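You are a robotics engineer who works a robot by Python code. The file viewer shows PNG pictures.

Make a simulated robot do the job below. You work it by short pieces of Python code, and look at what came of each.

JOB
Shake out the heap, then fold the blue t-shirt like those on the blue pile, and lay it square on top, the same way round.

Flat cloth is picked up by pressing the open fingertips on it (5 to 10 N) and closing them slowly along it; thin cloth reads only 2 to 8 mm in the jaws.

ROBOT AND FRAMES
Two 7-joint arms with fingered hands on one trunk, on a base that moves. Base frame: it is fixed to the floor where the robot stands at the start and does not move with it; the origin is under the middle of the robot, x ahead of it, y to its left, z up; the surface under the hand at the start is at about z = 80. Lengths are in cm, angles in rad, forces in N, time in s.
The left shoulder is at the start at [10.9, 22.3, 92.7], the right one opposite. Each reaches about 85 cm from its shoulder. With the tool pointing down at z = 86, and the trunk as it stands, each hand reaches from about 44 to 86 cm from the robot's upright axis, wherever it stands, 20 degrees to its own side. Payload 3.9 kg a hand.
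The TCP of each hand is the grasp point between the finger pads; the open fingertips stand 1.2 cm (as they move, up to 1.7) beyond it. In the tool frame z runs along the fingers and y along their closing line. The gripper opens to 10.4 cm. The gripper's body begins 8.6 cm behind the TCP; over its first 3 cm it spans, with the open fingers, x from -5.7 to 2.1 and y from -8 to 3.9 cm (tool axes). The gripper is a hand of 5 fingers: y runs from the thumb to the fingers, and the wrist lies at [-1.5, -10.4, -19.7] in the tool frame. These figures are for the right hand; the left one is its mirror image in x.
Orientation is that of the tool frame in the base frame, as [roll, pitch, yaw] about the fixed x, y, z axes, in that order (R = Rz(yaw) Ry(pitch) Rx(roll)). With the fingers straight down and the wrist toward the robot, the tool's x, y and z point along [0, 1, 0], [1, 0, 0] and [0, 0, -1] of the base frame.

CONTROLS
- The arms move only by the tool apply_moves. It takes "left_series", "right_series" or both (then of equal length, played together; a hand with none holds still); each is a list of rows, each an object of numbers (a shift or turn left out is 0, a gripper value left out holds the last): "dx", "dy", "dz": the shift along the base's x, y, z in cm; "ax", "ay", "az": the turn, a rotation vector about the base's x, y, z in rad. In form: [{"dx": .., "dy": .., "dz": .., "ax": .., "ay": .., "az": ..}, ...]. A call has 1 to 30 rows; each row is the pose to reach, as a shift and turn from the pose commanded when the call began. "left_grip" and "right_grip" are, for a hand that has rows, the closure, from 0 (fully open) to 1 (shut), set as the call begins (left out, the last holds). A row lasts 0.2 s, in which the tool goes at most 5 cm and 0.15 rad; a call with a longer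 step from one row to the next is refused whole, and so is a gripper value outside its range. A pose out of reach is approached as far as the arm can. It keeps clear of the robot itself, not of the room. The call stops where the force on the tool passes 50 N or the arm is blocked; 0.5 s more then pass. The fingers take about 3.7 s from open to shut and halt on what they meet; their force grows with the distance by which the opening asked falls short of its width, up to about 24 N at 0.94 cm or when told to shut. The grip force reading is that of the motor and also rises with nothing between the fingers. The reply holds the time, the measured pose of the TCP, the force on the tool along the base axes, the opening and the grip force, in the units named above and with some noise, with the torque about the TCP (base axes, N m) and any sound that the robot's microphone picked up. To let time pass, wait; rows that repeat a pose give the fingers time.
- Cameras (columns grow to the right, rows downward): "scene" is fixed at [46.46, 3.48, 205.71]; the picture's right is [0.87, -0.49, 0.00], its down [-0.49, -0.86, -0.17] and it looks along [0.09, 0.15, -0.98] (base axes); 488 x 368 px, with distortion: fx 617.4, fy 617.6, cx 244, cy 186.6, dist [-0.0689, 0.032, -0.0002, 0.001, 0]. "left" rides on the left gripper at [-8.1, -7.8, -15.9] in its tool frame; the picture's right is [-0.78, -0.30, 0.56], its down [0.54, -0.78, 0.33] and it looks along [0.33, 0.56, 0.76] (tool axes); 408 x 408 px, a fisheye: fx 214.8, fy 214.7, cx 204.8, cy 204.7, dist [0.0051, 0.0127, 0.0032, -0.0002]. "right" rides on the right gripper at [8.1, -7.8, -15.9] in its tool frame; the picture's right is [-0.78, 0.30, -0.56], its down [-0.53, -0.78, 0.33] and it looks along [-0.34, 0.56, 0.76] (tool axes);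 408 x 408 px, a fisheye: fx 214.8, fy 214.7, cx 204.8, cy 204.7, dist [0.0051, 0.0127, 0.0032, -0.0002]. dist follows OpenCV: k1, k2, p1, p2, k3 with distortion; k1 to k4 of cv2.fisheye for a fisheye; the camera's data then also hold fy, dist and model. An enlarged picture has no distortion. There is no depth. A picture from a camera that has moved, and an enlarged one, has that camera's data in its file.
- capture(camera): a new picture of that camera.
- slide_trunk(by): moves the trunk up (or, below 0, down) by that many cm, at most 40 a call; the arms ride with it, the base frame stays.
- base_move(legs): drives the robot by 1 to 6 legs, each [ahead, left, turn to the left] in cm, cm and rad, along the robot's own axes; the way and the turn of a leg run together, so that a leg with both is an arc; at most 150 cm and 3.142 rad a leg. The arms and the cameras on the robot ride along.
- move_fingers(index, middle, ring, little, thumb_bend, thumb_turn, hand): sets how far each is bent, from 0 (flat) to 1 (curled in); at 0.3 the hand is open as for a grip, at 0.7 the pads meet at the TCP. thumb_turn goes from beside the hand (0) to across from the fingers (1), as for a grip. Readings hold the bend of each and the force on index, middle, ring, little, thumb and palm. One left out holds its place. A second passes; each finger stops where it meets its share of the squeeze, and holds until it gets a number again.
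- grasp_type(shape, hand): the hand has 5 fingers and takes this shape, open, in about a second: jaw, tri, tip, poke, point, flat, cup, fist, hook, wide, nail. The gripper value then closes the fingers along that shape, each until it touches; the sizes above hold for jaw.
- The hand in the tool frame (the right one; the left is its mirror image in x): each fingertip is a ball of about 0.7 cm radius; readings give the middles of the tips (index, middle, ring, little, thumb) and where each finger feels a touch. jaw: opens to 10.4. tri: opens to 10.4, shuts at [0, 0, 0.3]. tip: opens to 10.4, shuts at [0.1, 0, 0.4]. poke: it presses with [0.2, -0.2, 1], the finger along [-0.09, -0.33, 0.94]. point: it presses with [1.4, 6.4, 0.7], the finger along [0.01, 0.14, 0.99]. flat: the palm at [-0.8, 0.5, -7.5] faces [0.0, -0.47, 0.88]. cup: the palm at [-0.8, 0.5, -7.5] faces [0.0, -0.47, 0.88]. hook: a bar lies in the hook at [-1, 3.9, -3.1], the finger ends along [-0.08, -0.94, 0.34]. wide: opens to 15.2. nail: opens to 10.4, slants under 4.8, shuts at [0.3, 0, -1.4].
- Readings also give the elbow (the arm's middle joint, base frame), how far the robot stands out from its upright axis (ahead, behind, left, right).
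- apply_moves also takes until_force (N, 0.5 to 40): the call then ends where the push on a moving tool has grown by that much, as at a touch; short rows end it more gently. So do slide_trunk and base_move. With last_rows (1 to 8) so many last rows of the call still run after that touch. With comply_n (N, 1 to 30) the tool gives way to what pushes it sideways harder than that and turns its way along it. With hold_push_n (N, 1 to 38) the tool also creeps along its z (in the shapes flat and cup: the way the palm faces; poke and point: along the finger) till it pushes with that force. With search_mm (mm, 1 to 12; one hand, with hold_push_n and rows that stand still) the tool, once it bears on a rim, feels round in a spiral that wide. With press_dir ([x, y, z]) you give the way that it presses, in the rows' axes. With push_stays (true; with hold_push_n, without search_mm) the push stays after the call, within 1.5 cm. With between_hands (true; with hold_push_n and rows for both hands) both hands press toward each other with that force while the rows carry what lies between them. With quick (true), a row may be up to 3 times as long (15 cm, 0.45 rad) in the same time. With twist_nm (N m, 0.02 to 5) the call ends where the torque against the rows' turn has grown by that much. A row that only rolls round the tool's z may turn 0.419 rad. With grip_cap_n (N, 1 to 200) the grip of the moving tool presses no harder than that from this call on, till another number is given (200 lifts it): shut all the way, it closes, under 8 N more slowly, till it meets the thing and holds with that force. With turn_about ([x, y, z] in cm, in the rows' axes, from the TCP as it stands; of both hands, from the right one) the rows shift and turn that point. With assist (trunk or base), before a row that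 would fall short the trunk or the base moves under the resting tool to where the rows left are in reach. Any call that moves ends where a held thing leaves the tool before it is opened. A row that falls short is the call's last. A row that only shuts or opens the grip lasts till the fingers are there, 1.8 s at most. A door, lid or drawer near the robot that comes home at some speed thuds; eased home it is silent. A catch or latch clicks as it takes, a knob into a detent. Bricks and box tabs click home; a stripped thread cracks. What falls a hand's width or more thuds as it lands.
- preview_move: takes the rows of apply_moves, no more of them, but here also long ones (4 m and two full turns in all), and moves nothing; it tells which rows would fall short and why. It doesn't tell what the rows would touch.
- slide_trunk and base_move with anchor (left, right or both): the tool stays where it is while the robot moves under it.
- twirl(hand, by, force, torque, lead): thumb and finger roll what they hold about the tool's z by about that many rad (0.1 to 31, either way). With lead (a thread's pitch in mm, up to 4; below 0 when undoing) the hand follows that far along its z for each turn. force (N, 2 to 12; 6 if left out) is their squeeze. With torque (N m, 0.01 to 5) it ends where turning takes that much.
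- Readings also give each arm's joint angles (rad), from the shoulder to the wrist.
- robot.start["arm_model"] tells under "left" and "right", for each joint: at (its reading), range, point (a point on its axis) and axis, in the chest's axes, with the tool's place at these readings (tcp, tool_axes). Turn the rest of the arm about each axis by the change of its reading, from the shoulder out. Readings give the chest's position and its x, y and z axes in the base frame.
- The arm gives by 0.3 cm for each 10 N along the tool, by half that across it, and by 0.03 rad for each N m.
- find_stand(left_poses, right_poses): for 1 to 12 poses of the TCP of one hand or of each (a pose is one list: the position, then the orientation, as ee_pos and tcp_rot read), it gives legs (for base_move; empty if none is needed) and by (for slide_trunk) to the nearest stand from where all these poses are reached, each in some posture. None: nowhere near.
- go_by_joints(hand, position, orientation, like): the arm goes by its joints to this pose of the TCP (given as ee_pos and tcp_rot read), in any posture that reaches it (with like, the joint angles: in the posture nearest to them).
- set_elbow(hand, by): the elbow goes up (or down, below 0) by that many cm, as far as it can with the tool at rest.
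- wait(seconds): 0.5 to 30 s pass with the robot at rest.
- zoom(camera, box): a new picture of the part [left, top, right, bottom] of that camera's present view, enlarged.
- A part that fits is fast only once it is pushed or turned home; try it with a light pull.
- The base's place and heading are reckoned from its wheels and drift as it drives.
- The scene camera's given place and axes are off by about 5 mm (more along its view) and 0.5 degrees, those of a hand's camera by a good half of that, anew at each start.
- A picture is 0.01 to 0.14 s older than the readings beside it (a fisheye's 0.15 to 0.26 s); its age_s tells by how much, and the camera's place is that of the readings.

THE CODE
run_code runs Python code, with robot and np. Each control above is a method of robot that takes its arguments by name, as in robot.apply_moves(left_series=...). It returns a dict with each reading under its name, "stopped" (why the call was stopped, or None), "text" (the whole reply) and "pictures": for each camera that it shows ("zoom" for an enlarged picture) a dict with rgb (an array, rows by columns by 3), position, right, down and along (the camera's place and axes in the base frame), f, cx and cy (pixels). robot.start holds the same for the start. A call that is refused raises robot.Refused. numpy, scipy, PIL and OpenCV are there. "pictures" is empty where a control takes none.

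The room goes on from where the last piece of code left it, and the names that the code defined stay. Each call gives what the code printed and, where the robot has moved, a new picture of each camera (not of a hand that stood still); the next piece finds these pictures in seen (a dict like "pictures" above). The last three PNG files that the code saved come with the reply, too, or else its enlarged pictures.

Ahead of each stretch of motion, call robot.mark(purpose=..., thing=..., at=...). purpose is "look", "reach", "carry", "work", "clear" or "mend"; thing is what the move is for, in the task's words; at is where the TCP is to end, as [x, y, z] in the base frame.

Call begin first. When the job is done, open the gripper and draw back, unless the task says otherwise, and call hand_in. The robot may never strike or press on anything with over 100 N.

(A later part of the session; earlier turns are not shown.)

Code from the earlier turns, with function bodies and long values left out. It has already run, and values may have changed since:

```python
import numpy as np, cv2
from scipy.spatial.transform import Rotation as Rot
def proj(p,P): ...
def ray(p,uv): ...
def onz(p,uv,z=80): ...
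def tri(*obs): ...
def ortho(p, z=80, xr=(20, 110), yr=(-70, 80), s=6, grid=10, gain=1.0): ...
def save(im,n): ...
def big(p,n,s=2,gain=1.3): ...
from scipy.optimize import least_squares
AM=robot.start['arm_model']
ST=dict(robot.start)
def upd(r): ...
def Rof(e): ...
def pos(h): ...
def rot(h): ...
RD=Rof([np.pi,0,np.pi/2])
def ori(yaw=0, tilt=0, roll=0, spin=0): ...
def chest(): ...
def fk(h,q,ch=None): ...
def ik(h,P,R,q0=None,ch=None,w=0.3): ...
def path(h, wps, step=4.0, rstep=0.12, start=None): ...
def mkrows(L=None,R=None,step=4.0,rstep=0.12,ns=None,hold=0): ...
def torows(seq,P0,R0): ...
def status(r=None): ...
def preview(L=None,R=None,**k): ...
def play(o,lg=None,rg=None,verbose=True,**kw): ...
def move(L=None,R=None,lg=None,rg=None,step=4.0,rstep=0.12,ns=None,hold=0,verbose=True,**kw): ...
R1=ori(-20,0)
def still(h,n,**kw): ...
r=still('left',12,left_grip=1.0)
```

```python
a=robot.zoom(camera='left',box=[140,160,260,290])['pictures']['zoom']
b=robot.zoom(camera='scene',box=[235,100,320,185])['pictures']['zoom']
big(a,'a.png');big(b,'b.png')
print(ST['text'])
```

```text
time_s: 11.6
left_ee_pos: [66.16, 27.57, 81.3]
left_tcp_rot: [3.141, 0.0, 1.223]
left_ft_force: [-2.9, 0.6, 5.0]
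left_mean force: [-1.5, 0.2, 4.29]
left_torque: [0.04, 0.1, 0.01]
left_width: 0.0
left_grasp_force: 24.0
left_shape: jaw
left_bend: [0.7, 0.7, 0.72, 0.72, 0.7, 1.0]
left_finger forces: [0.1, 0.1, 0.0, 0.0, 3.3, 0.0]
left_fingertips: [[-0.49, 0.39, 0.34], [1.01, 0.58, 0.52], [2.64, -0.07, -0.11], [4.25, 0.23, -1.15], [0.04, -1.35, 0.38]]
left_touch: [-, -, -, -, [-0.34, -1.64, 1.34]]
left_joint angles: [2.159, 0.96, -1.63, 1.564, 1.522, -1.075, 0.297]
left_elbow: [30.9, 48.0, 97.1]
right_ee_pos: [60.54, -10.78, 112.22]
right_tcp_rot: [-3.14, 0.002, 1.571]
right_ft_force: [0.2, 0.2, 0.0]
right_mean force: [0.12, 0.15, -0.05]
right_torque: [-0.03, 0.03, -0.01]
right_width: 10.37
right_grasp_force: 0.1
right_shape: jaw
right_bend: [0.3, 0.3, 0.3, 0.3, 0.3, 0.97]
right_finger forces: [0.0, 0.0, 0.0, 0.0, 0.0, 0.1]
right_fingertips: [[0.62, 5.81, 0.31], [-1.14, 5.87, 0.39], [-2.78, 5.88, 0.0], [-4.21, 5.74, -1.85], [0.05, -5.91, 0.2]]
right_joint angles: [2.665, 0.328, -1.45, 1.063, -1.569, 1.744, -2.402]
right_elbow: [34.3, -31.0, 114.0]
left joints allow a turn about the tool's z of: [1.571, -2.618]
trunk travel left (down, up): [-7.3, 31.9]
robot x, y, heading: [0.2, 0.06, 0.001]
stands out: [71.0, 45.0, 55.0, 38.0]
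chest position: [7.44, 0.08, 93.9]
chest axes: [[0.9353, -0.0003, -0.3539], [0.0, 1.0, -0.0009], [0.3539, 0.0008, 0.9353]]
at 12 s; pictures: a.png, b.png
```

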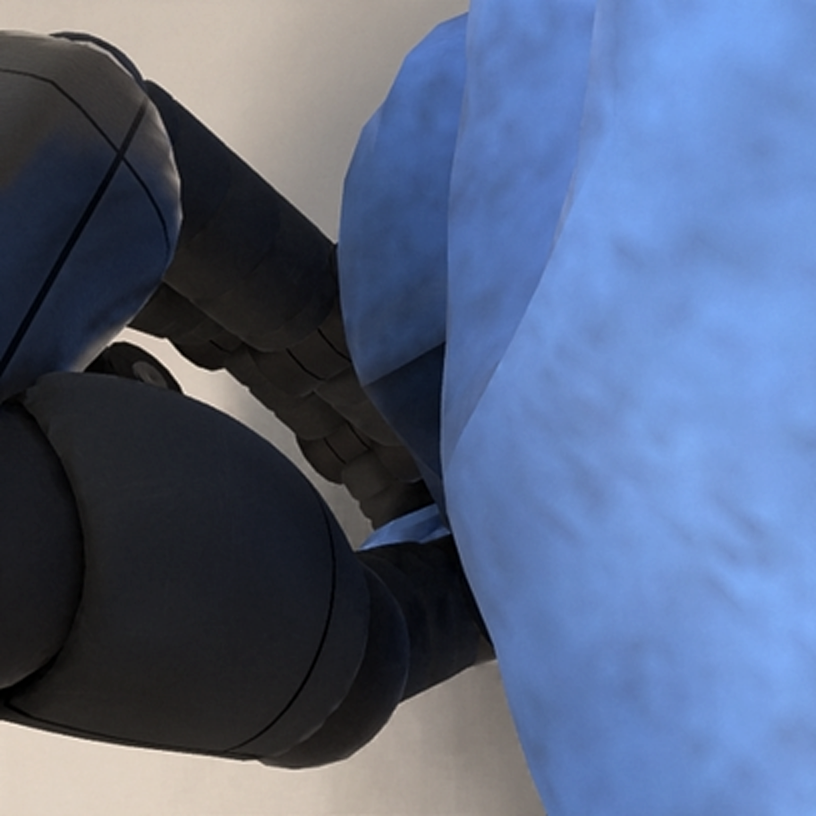

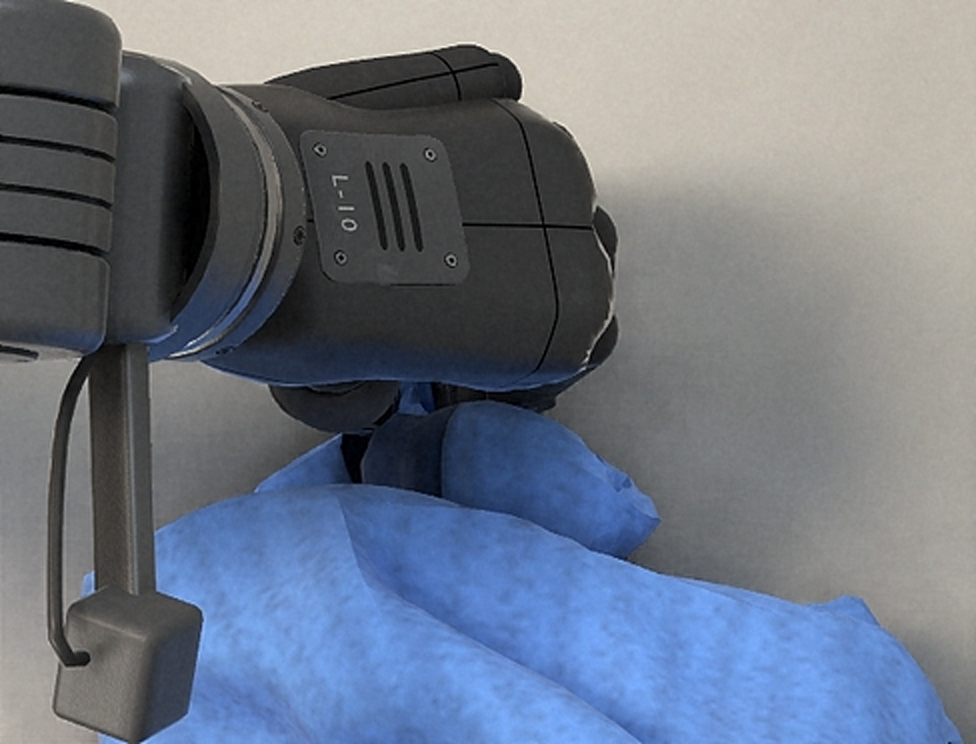

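```python
robot.mark(purpose='work',thing='the heap: lift it to shake it out',at=[65,24,112])
r=move(L=[([66.2,27.5,86],ori(-20,0)),([65,24,112],ori(-20,25))],ns=[3,9])
print(ST['left_fingertips'],ST.get('left_touch'))
```

```text
left [65.08, 23.96, 111.78] [2.707, -0.006, 1.216] F [0.3, -0.5, -0.8] w 0.0 gf 23.6 ff [0.0, 0.0, 0.0, 0.1, 0.0, 0.1] q [ 2.52  0.84 -1.38  1.4   1.57 -1.22  0.3 ] el [29.9, 45.4, 106.1]
right [60.58, -10.77, 112.21] [-3.138, 0.002, 1.571] F [0.0, 0.0, -0.1] w 10.37 gf 0.0 ff [0.0, 0.1, 0.1, 0.0, 0.0, 0.1] q [ 2.66  0.33 -1.45  1.07 -1.57  1.74 -2.4 ] el [34.2, -31.1, 114.1]
t 15.1 base [0.2, 0.06, 0.001] chest [7.43, 0.09, 94.09] trunk [-7.3, 31.9]
[[-0.45, 0.53, 0.53], [0.89, 0.69, 0.52], [2.64, -0.07, -0.11], [4.25, 0.23, -1.15], [-0.02, -1.2, 0.45]] [None, None, None, None, [-0.34, -1.64, 1.34]]
at 15 s; pictures: scene, left
```

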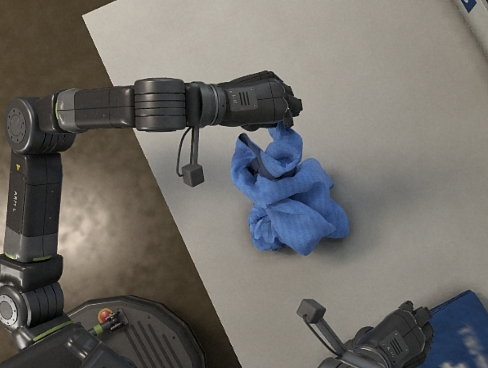

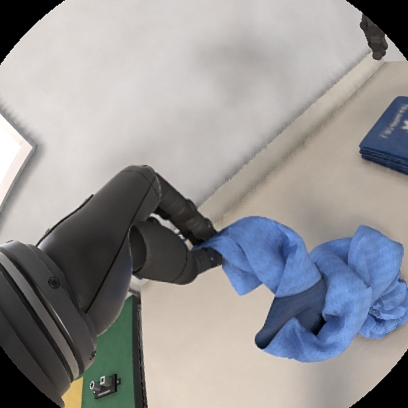

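```python
a=robot.zoom(camera='left',box=[190,180,408,398])['pictures']['zoom']
b=robot.zoom(camera='scene',box=[220,110,360,260])['pictures']['zoom']
c=robot.zoom(camera='left',box=[340,85,408,185])['pictures']['zoom']
big(a,'a.png',gain=1.1);big(b,'b.png');big(c,'c.png')
pileL=c
```

```text
at 15 s; pictures: a.png, b.png, c.png
```

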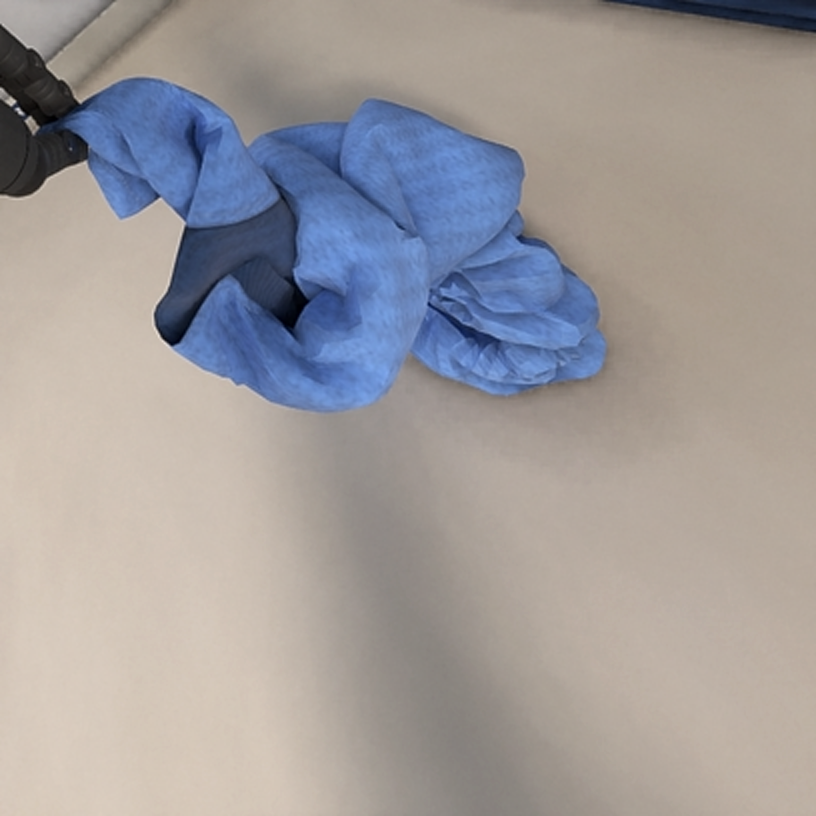

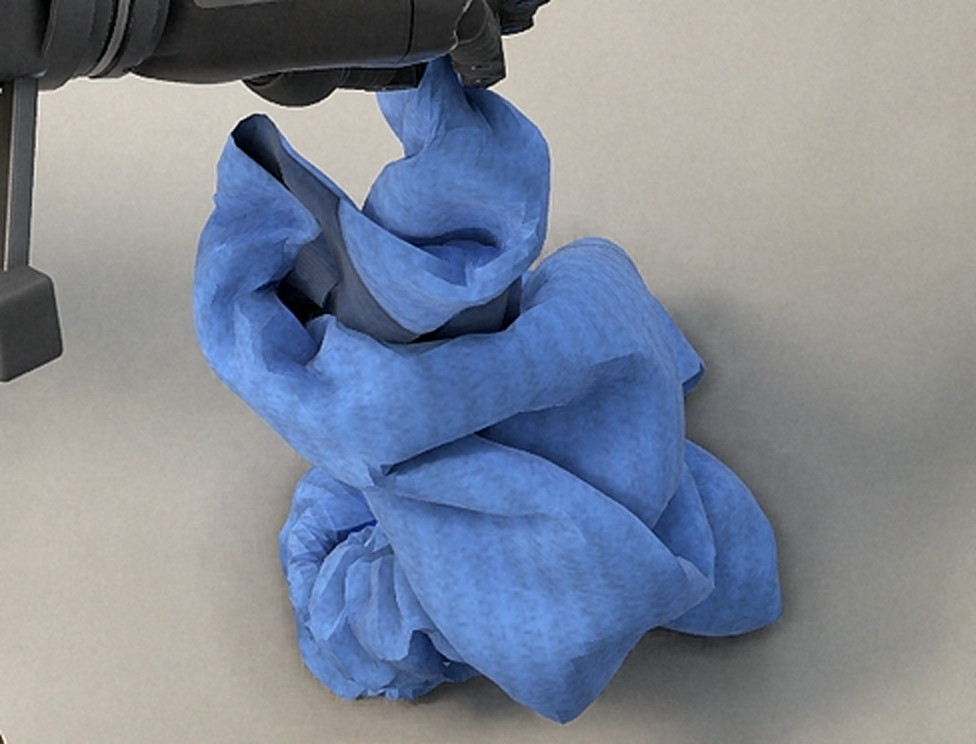

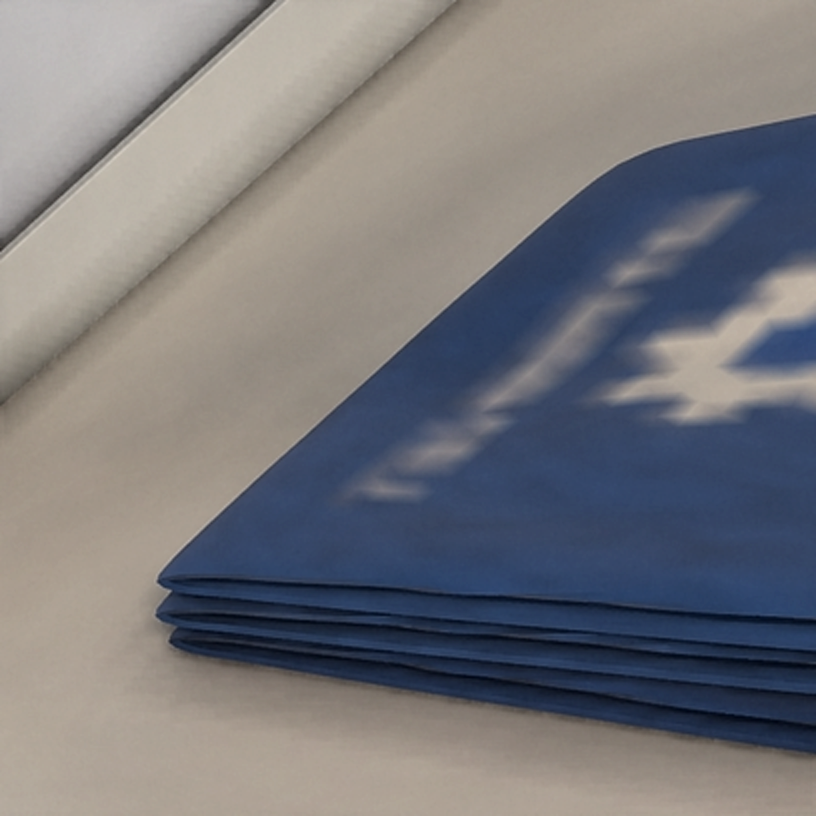

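```python
robot.mark(purpose='work',thing='the heap: lift it to shake it out',at=[62,20,165])
r=upd(robot.slide_trunk(by=30)); status(r)
print(ST['chest axes'])
for t in (60,75,90):
  for z in (160,170,175):
    q,e,er=ik('left',np.array([60,20,z]),ori(-20,t),w=0.05); print(z,t,q.round(2),round(e,1),round(er,2))
```

```text
left [65.14, 24.02, 141.63] [2.705, -0.005, 1.219] F [0.3, -0.6, -1.2] w 0.0 gf 24.2 ff [0.0, 0.1, 0.0, 0.1, 0.0, 0.1] q [ 1.77  0.54 -0.78  1.04  1.14 -1.34  0.04] el [29.1, 37.9, 133.0]
right [60.71, -10.73, 142.09] [-3.14, 0.002, 1.571] F [-0.2, 0.0, -0.2] w 10.37 gf 0.0 ff [0.0, 0.0, 0.0, 0.0, 0.0, 0.1] q [ 2.19  0.12 -1.51  0.58 -1.63  1.58 -2.68] el [27.6, -24.1, 145.0]
t 19.9 base [0.2, 0.06, 0.001] chest [-2.61, 0.13, 125.82] trunk [-37.3, 1.9]
[[1.0, 0.0, -0.0046], [0.0, 1.0, -0.001], [0.0046, 0.001, 1.0]]
160 60 [ 1.81  0.54 -0.62  1.31  0.93 -1.03  0.26] 0.0 0.0
170 60 [ 2.14  0.37 -0.69  0.8   1.05 -1.01  0.04] 0.0 0.0
175 60 [ 2.44  0.15 -0.74  0.13  1.24 -0.91 -0.32] 0.2 0.0
160 75 [ 1.59  0.53 -0.46  1.49  0.73 -0.81  0.31] 0.0 0.0
170 75 [ 1.92  0.45 -0.59  1.11  0.88 -0.79  0.19] 0.0 0.0
175 75 [ 2.1   0.36 -0.64  0.83  0.99 -0.76  0.05] 0.0 0.0
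160 90 [ 1.37  0.37 -0.23  1.56  0.56 -0.58  0.19] 0.0 0.0
170 90 [ 1.71  0.39 -0.4   1.26  0.67 -0.56  0.21] 0.0 0.0
175 90 [ 1.9   0.37 -0.5   1.04  0.78 -0.52  0.15] 0.0 0.0
at 20 s; pictures: scene, right, left
```

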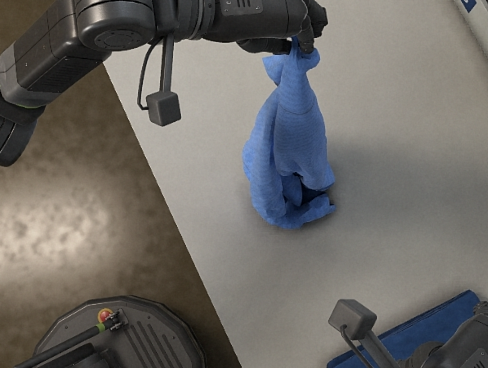

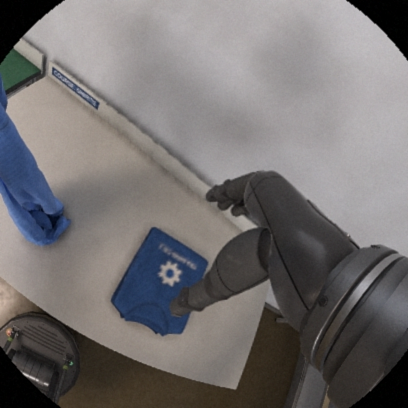

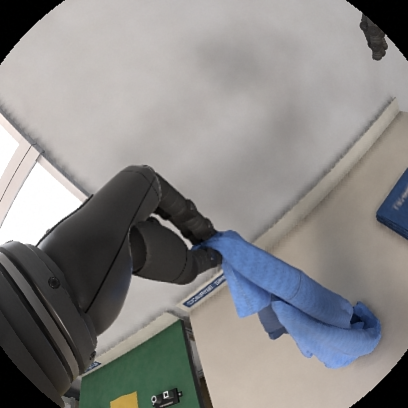

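```python
a=robot.zoom(camera='left',box=[195,195,395,395])['pictures']['zoom']
b=robot.zoom(camera='scene',box=[210,30,370,240])['pictures']['zoom']
pileR=robot.zoom(camera='right',box=[100,215,225,345])['pictures']['zoom']
big(a,'a.png',gain=1.1);big(b,'b.png');save(ortho(pileR,z=84,xr=(42,94),yr=(-58,-8),s=16,grid=5,gain=1.5),'c.png')
```

```text
at 21 s; pictures: a.png, b.png, c.png
```

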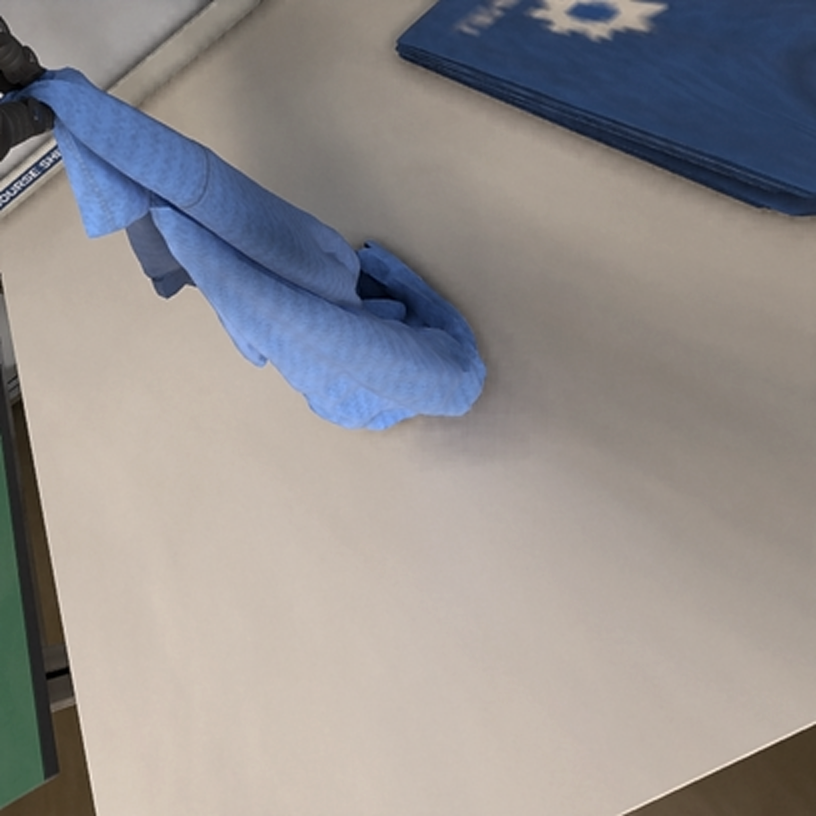

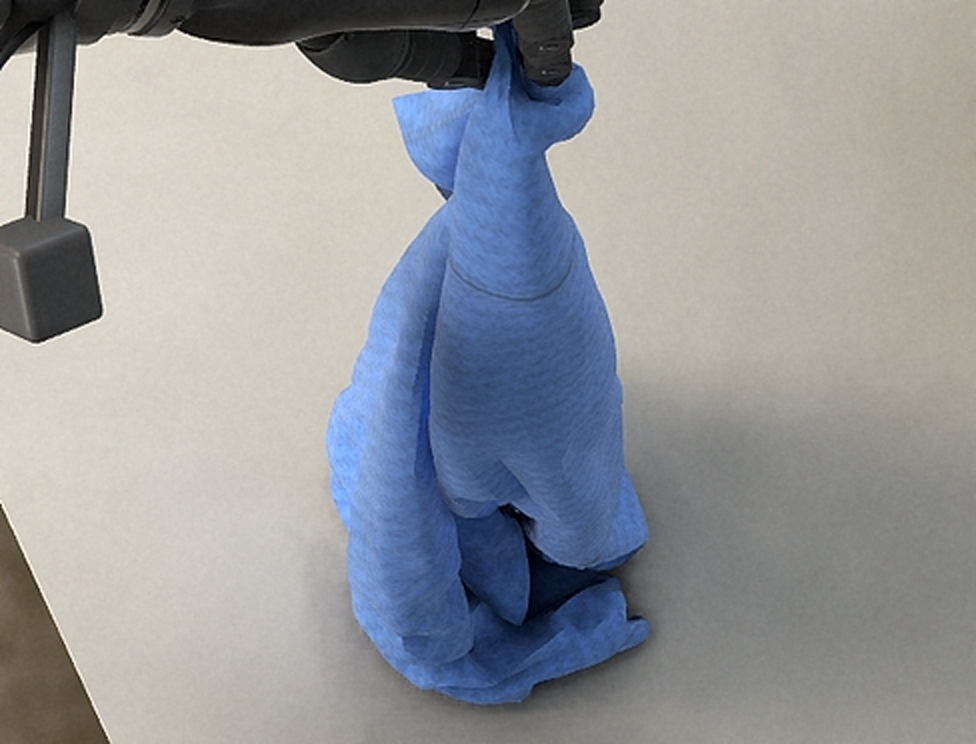

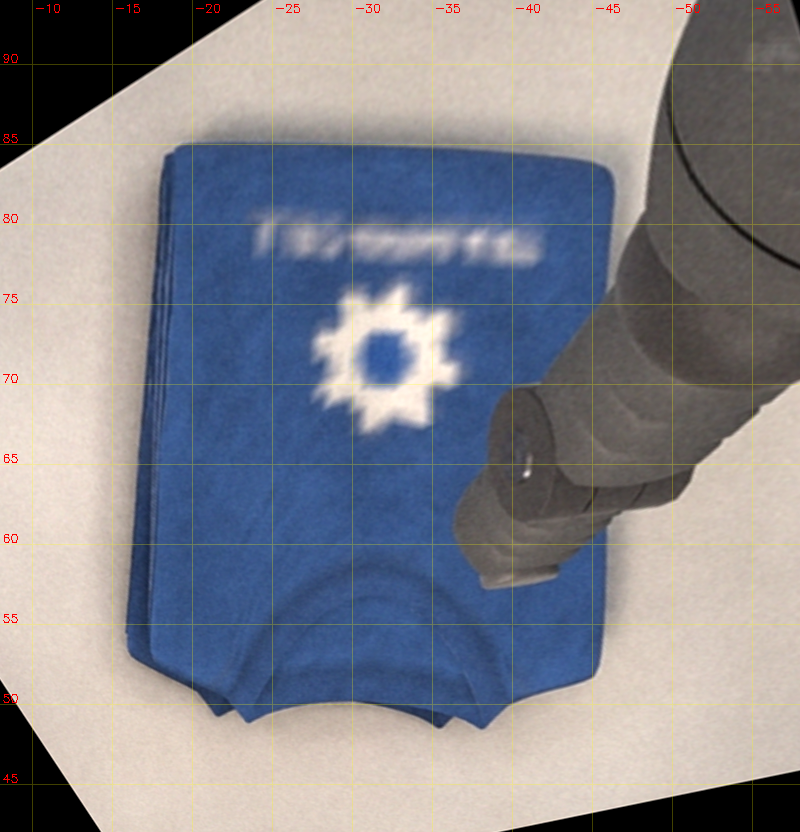

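```python
def shake_ori(h,yaw,pitch=0):
    # handshake pose: tool z horizontal at given yaw, index finger up; pitch>0 points down
    if h=='right': M=np.array([[0,0,1],[0,-1,0],[1,0,0]],float).T
    else: M=np.array([[0,0,-1],[0,1,0],[1,0,0]],float).T
    return Rot.from_euler('z',yaw,degrees=True)*Rot.from_euler('y',pitch,degrees=True)*Rot.from_matrix(M)
def chk(h,wps,ch=None,q0=None,start=None,show=True):
    Ps,Rs,c=path(h,wps,start=start); q=np.array(ST[h+'_joint angles']) if q0 is None else q0
    for i in range(len(wps)):
        n=int(np.ceil(c[i])); dr=(Rs[i+1]*Rs[i].inv()).as_rotvec(); me=0;mr=0
        for k in range(1,n+1):
            s=k/n; q,e,er=ik(h,Ps[i]+s*(Ps[i+1]-Ps[i]),Rot.from_rotvec(dr*s)*Rs[i],q,ch,w=0.3); me=max(me,e);mr=max(mr,er)
        pts=fk(h,q,ch)[2]
        if show: print(h,i,'q',q.round(2),'err',round(me,1),round(mr,2),'elbow',pts[3].round(0),'wrist',pts[5].round(0))
    return q
RH=shake_ori('right',70,0)
wl=[([62,22,174],ori(-20,75))]; wr=[([55,-15,118],RH)]
chk('left',wl);chk('right',wr)
preview(L=wl,R=wr)
```

```text
left 0 q [ 2.09  0.36 -0.6   0.74  1.05 -0.72 -0.08] err 0.0 0.0 elbow [ 27.  33. 143.] wrist [ 42.  31. 169.]
right 0 q [ 0.69  0.96 -0.74  1.93 -2.64  0.25 -0.93] err 0.0 0.0 elbow [ 15. -48. 111.] wrist [ 38. -30. 116.]
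preview 14 rows: every row is in reach
left fingertips at the last pose, as now bent (base frame): [[62.3, 21.3, 174.5], [62.9, 22.6, 174.7], [62.8, 24.5, 174.2], [62.4, 26.4, 174.7], [62.0, 21.9, 172.9]]
right fingertips at the last pose, as now bent (base frame): [[60.3, -16.9, 118.8], [60.4, -16.8, 117.1], [60.3, -17.2, 115.4], [59.5, -18.9, 113.9], [49.3, -12.9, 118.2]]
at 21 s; pictures: scene
```

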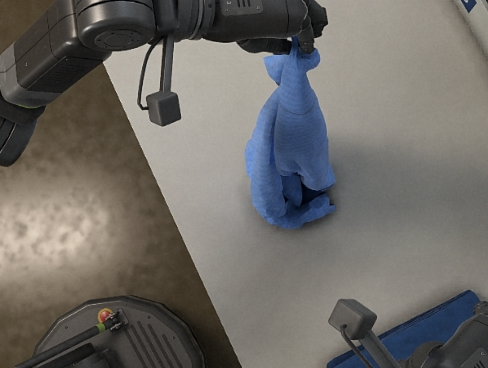

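```python
RH=shake_ori('right',72,0)
wl=[([63,22,174],ori(-20,75))]; wr=[([57,-13,106],RH)]
chk('right',wr)
robot.mark(purpose='work',thing='the blue t-shirt: lift it free, right hand comes to its other end',at=[63,22,174])
r=move(L=wl,R=wr,step=3.5)
```

```text
right 0 q [ 0.57  0.79 -0.81  1.66 -2.49 -0.01 -1.29] err 0.0 0.0 elbow [ 15. -44. 106.] wrist [ 41. -29. 104.]
left [62.94, 22.01, 174.12] [1.838, -0.003, 1.221] F [1.7, -1.1, -2.2] w 0.0 gf 24.0 ff [0.0, 0.0, 0.0, 0.0, 0.1, 0.1] q [ 2.11  0.32 -0.57  0.67  1.07 -0.72 -0.15] el [27.2, 31.7, 143.4]
right [56.8, -13.07, 106.28] [1.599, -1.569, 2.8] F [-0.9, -0.9, -0.6] w 10.37 gf 0.1 ff [0.0, 0.1, 0.1, 0.0, 0.0, 0.0] q [ 0.56  0.79 -0.79  1.67 -2.62 -0.   -1.17] el [14.9, -44.6, 106.1]
t 24.8 base [0.2, 0.06, 0.001] chest [-2.73, -0.02, 125.84] trunk [-37.3, 1.9]
at 25 s; pictures: scene, right, left
```

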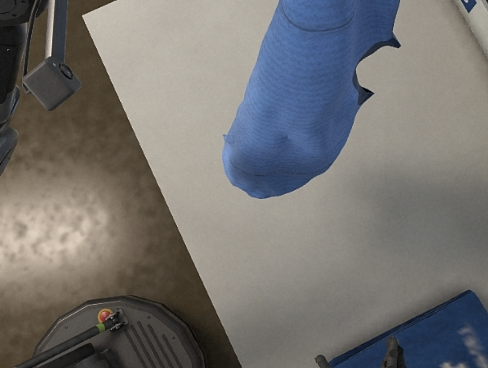

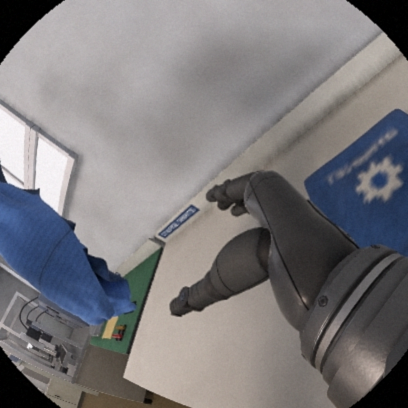

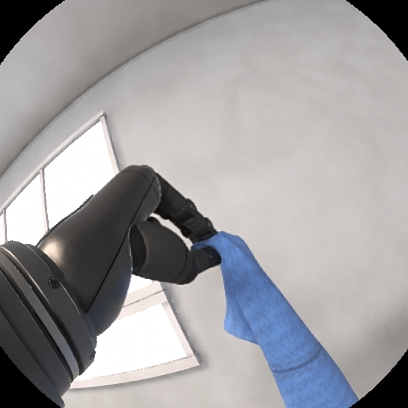

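```python
def upright(ps,target,fov=60,W=800,H=800,gain=1.2):
    if isinstance(ps,dict): ps=[ps]
    o=np.asarray(ps[0]['position']); a=np.asarray(target,float)-o; a/=np.linalg.norm(a)
    r=np.cross(a,[0,0,1.]); r/=np.linalg.norm(r); d=np.cross(a,r); f=H/2/np.tan(np.radians(fov/2))
    U,V=np.meshgrid(np.arange(W),np.arange(H))
    P=o+100*(a+((U-W/2)/f)[...,None]*r+((V-H/2)/f)[...,None]*d)
    out=np.zeros((H,W,3),np.uint8)
    for p in ps:
        uv=proj(p,P).astype(np.float32); hh,ww=p['rgb'].shape[:2]
        im=cv2.remap(np.ascontiguousarray(p['rgb']),uv[...,0],uv[...,1],cv2.INTER_CUBIC)
        m=(uv[...,0]>1)&(uv[...,0]<ww-2)&(uv[...,1]>1)&(uv[...,1]<hh-2)
        out[m]=im[m]
    out=np.clip(out*gain,0,255).astype(np.uint8)
    return dict(rgb=out,position=o,right=r,down=d,along=a,f=f,cx=W/2,cy=H/2)
def Z(cam,box): return robot.zoom(camera=cam,box=[int(b) for b in box])['pictures']['zoom']
def cap(cam): return robot.capture(camera=cam)['pictures'][cam]
pr=cap('right')
z1=Z('right',[0,160,100,260]); z2=Z('right',[0,230,100,330]); z3=Z('right',[50,240,150,340])
u=upright([pr,z1,z2,z3],[63,22,122],fov=80,W=700,H=1000,gain=1.5); save(u['rgb'],'a.png')
b=Z('scene',[200,0,420,210]); big(b,'b.png')
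```

```text
at 28 s; pictures: a.png, b.png
```

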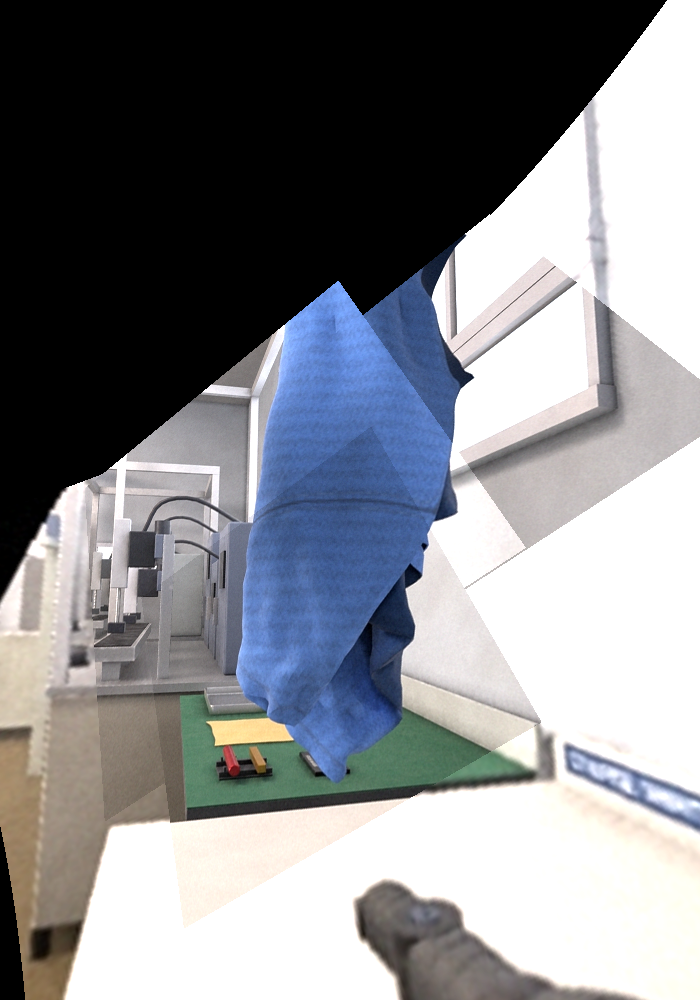

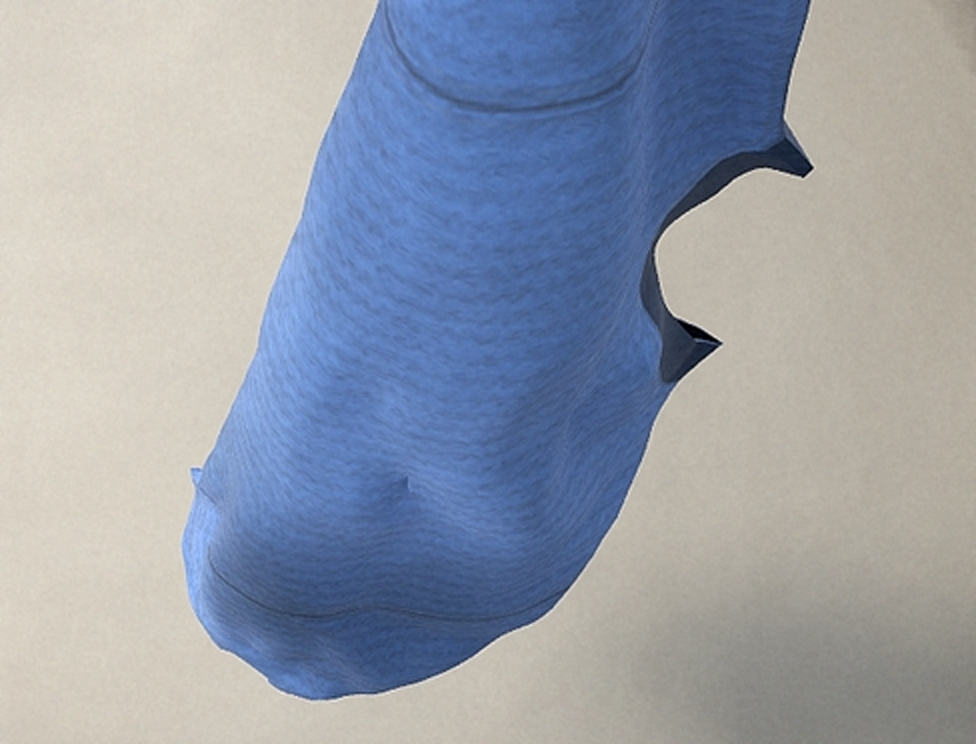

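```python
print('neck A',tri((u,(466,236)),(b,h2:=(812/2,168/2))))
print('neck B',tri((u,(473,377)),(b,(721/2,344/2))))
print('seam far',tri((u,(437,513)),(b,(565/2,592/2))))
print('seam near',tri((u,(253,522)),(b,(209/2,548/2))))
z4=Z('right',[65,265,140,340]); 
u2=upright([pr,z2,z3,z4],[60,16,103],fov=40,W=900,H=900,gain=1.7); save(u2['rgb'],'a.png')
z5=Z('right',[0,150,68,218]); big(z5,'c.png',gain=1.7)
b2=Z('scene',[335,20,420,120]); big(b2,'b.png',gain=1.5)
```

```text
neck A (array([ 72.77,  17.36, 146.43]), [0.14, 0.14])
neck B (array([ 72.6 ,  16.62, 132.66]), [0.18, 0.18])
seam far (array([ 66.4 ,  12.98, 119.95]), [0.05, 0.05])
seam near (array([ 54.62,  21.78, 119.72]), [0.14, 0.14])
at 28 s; pictures: a.png, c.png, b.png
```

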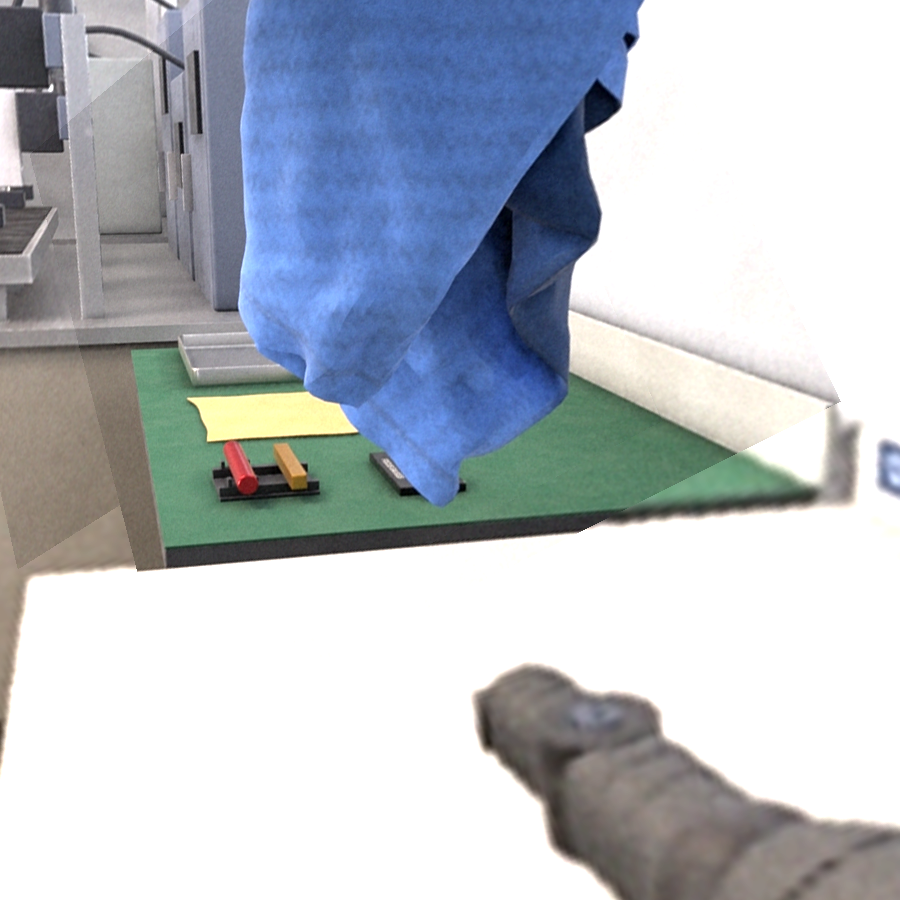

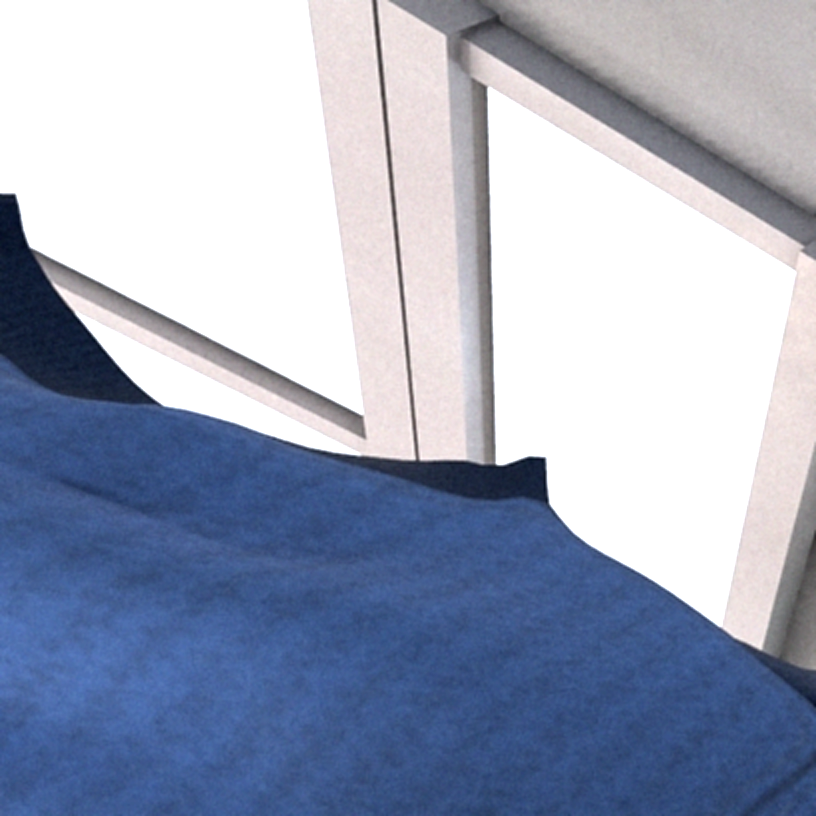

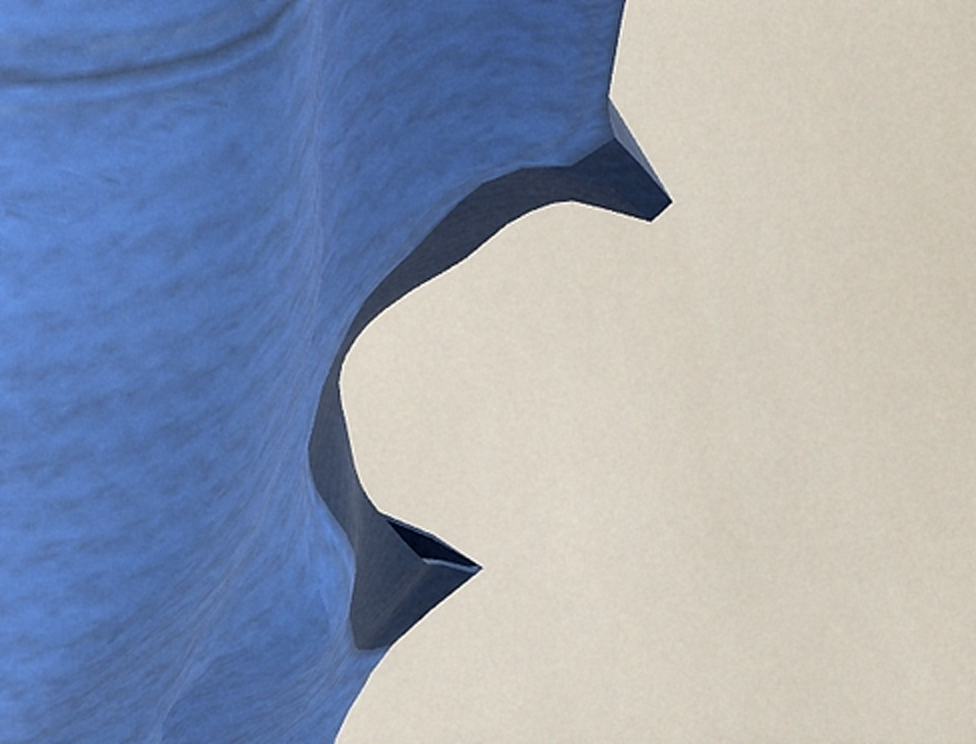

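```python
print(onz(b,np.array([(565,592),(540,606),(500,618),(450,614),(400,610),(300,616),(230,592),(209,548)])/2,120.3))
for yw in (-70,-80,-90):
  for t in (60,75):
    chk('left',[([62,22,174],ori(yw,t))])
for yw in (70,80,90,100):
    chk('right',[([56,0,120],shake_ori('right',yw,0)),([56,14,120],None)])
```

```text
[[ 66.27  12.97 120.3 ]
 [ 65.1   12.97 120.3 ]
 [ 63.45  13.34 120.3 ]
 [ 61.79  14.48 120.3 ]
 [ 60.12  15.61 120.3 ]
 [ 56.51  17.38 120.3 ]
 [ 54.55  19.63 120.3 ]
 [ 54.7   21.62 120.3 ]]
left 0 q [ 2.24  0.29 -0.09  0.13  1.53 -1.3  -0.83] err 8.6 0.21 elbow [ 24.  31. 147.] wrist [ 46.  40. 166.]
left 0 q [ 2.17  0.28  0.03  0.13  1.64 -1.19 -0.91] err 6.4 0.15 elbow [ 26.  31. 145.] wrist [ 49.  40. 163.]
left 0 q [ 2.2   0.29 -0.01  0.13  1.58 -1.39 -0.84] err 10.6 0.26 elbow [ 25.  31. 146.] wrist [ 47.  40. 165.]
left 0 q [ 2.14  0.28  0.11  0.13  1.68 -1.28 -0.9 ] err 8.3 0.2 elbow [ 26.  31. 145.] wrist [ 50.  40. 162.]
left 0 q [ 2.17  0.29  0.07  0.13  1.61 -1.47 -0.84] err 12.5 0.31 elbow [ 26.  32. 145.] wrist [ 49.  40. 163.]
left 0 q [ 2.11  0.27  0.18  0.13  1.71 -1.36 -0.87] err 10.2 0.25 elbow [ 27.  31. 144.] wrist [ 51.  40. 160.]
right 0 q [ 0.69  0.4  -0.64  1.9  -2.83  0.64 -1.14] err 0.0 0.0 elbow [ 22. -34. 103.] wrist [ 39. -15. 118.]
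right 1 q [ 0.5  -0.37 -0.28  1.67 -2.83  0.72 -1.98] err 0.9 0.06 elbow [ 17. -10. 100.] wrist [ 41.  -3. 118.]
right 0 q [ 0.88  0.59 -0.87  1.81 -2.54  0.39 -1.14] err 0.0 0.0 elbow [ 24. -39. 109.] wrist [ 42. -18. 118.]
right 1 q [ 0.83  0.13 -0.81  1.64 -2.83  0.56 -1.19] err 0.0 0.0 elbow [ 26. -25. 105.] wrist [ 42.  -4. 118.]
right 0 q [ 1.29  0.73 -1.4   1.67 -2.36  0.   -0.99] err 0.0 0.0 elbow [ 26. -43. 119.] wrist [ 46. -20. 118.]
right 1 q [ 1.11  0.32 -1.15  1.54 -2.61  0.27 -1.01] err 0.0 0.0 elbow [ 30. -31. 112.] wrist [ 46.  -6. 118.]
right 0 q [ 1.52  0.69 -1.72  1.51 -2.6  -0.33 -0.6 ] err 0.0 0.0 elbow [ 27. -42. 124.] wrist [ 49. -21. 118.]
right 1 q [ 1.4   0.36 -1.54  1.39 -2.6  -0.09 -0.7 ] err 0.0 0.0 elbow [ 32. -32. 121.] wrist [ 49.  -7. 118.]
at 28 s; pictures: none, as the robot has not moved
```

```python
for P in ([55,12,163],[58,10,163],[55,15,163]):
  for yw,t in ((-95,75),(-95,90),(-105,85)):
    print(P,yw,t,end=' ');chk('left',[(P,ori(yw,t))])
for yw in (95,105,115):
    chk('right',[([54,-12,109],shake_ori('right',yw,0)),([48,8,109],None)])
```

```text
[55, 12, 163] -95 75 left 0 q [ 2.02  0.17  0.04  0.13  1.91 -1.54 -0.95] err 2.4 0.06 elbow [ 29.  28. 142.] wrist [ 55.  33. 156.]
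[55, 12, 163] -95 90 left 0 q [ 1.95  0.14  0.12  0.13  2.07 -1.45 -1.02] err 0.5 0.01 elbow [ 30.  27. 140.] wrist [ 58.  31. 152.]
[55, 12, 163] -105 85 left 0 q [ 1.95  0.13  0.18  0.13  2.01 -1.56 -0.93] err 3.0 0.07 elbow [ 30.  27. 140.] wrist [ 58.  31. 152.]
[58, 10, 163] -95 75 left 0 q [ 2.    0.14  0.06  0.13  1.89 -1.48 -0.98] err 3.8 0.1 elbow [ 30.  27. 141.] wrist [ 56.  31. 155.]
[58, 10, 163] -95 90 left 0 q [ 1.93  0.1   0.16  0.13  2.03 -1.4  -1.06] err 2.0 0.05 elbow [ 31.  26. 139.] wrist [ 58.  29. 151.]
[58, 10, 163] -105 85 left 0 q [ 1.93  0.1   0.2   0.13  1.98 -1.51 -0.97] err 4.6 0.11 elbow [ 31.  26. 139.] wrist [ 58.  29. 151.]
[55, 15, 163] -95 75 left 0 q [ 2.02  0.22  0.06  0.13  1.91 -1.57 -0.93] err 2.8 0.07 elbow [ 29.  29. 141.] wrist [ 55.  36. 156.]
[55, 15, 163] -95 90 left 0 q [ 1.95  0.19  0.13  0.13  2.06 -1.49 -1.  ] err 0.8 0.02 elbow [ 30.  28. 139.] wrist [ 57.  34. 152.]
[55, 15, 163] -105 85 left 0 q [ 1.95  0.18  0.19  0.13  2.01 -1.59 -0.91] err 3.3 0.08 elbow [ 30.  28. 139.] wrist [ 57.  34. 152.]
right 0 q [ 1.13  0.92 -1.49  1.49 -2.81 -0.5  -0.64] err 0.0 0.0 elbow [ 20. -47. 117.] wrist [ 45. -33. 107.]
right 1 q [ 0.84  0.55 -1.19  1.75 -2.83  0.07 -0.92] err 0.0 0.0 elbow [ 23. -38. 107.] wrist [ 39. -13. 107.]
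right 0 q [ 1.28  0.84 -1.69  1.3  -2.83 -0.77 -0.55] err 0.0 0.0 elbow [ 23. -45. 119.] wrist [ 49. -34. 107.]
right 1 q [ 1.09  0.58 -1.47  1.61 -2.76 -0.21 -0.8 ] err 0.0 0.0 elbow [ 26. -39. 113.] wrist [ 43. -14. 107.]
right 0 q [ 1.36  0.71 -1.83  1.07 -2.83 -1.05 -0.49] err 0.0 0.0 elbow [ 26. -42. 120.] wrist [ 53. -34. 107.]
right 1 q [ 1.27  0.52 -1.7   1.44 -2.74 -0.49 -0.69] err 0.0 0.0 elbow [ 29. -37. 117.] wrist [ 47. -14. 107.]
at 28 s; pictures: none, as the robot has not moved
```

```python
wl=[([56,15,162],ori(-86,90))]; wr=[([53,-10,107],shake_ori('right',105,0))]
chk('left',wl);chk('right',wr)
robot.mark(purpose='reach',thing="the t-shirt's free shoulder",at=[49,8,108])
r=move(L=wl,R=wr,ns=[14],hold=4)
```

```text
left 0 q [ 1.77  0.19  0.08  0.48  2.05 -1.31 -0.91] err 0.0 0.0 elbow [ 32.  29. 134.] wrist [ 56.  35. 152.]
right 0 q [ 1.21  0.82 -1.65  1.33 -2.83 -0.72 -0.61] err 0.0 0.0 elbow [ 23. -45. 117.] wrist [ 48. -32. 105.]
left [56.0, 14.95, 162.06] [1.564, 0.0, 0.07] F [3.4, 0.0, -3.7] w 0.0 gf 24.2 ff [0.0, 0.1, 0.0, 0.0, 0.1, 0.0] q [ 1.74  0.2   0.06  0.56  2.08 -1.28 -0.88] el [32.4, 28.8, 133.3]
right [53.0, -10.06, 107.0] [-1.574, -1.566, 0.263] F [-0.8, -0.7, -0.6] w 10.37 gf 0.1 ff [0.0, 0.0, 0.0, 0.0, 0.0, 0.0] q [ 1.39  0.8  -1.94  1.35 -2.54 -0.77 -0.78] el [24.7, -44.5, 120.8]
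t 31.5 base [0.2, 0.06, 0.001] chest [-2.62, -0.05, 125.94] trunk [-37.3, 1.9]
at 32 s; pictures: scene, right, left
```

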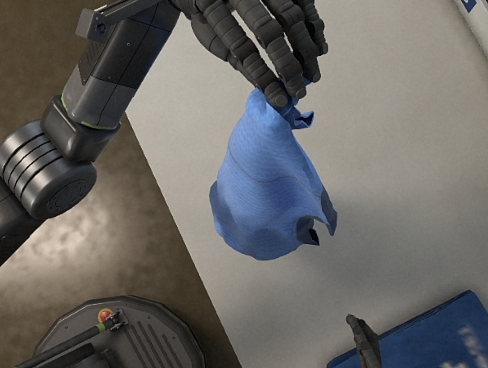

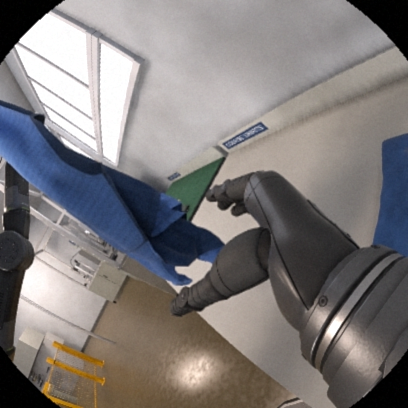

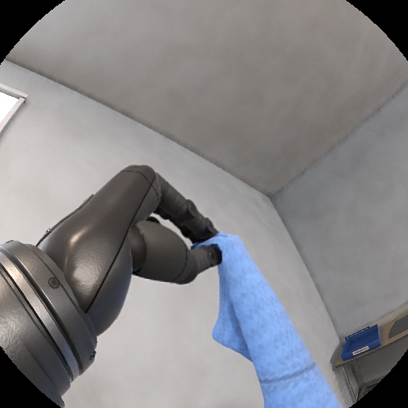

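```python
upd(robot.wait(seconds=2))
pr=cap('right')
z1=Z('right',[0,95,125,220]); z2=Z('right',[90,160,225,295])
u=upright([pr,z1,z2],[54,10,114],fov=80,W=700,H=1000,gain=1.7); save(u['rgb'],'a.png')
b=Z('scene',[200,130,350,270]); big(b,'b.png',gain=1.4)
```

```text
at 35 s; pictures: scene, a.png, b.png
```

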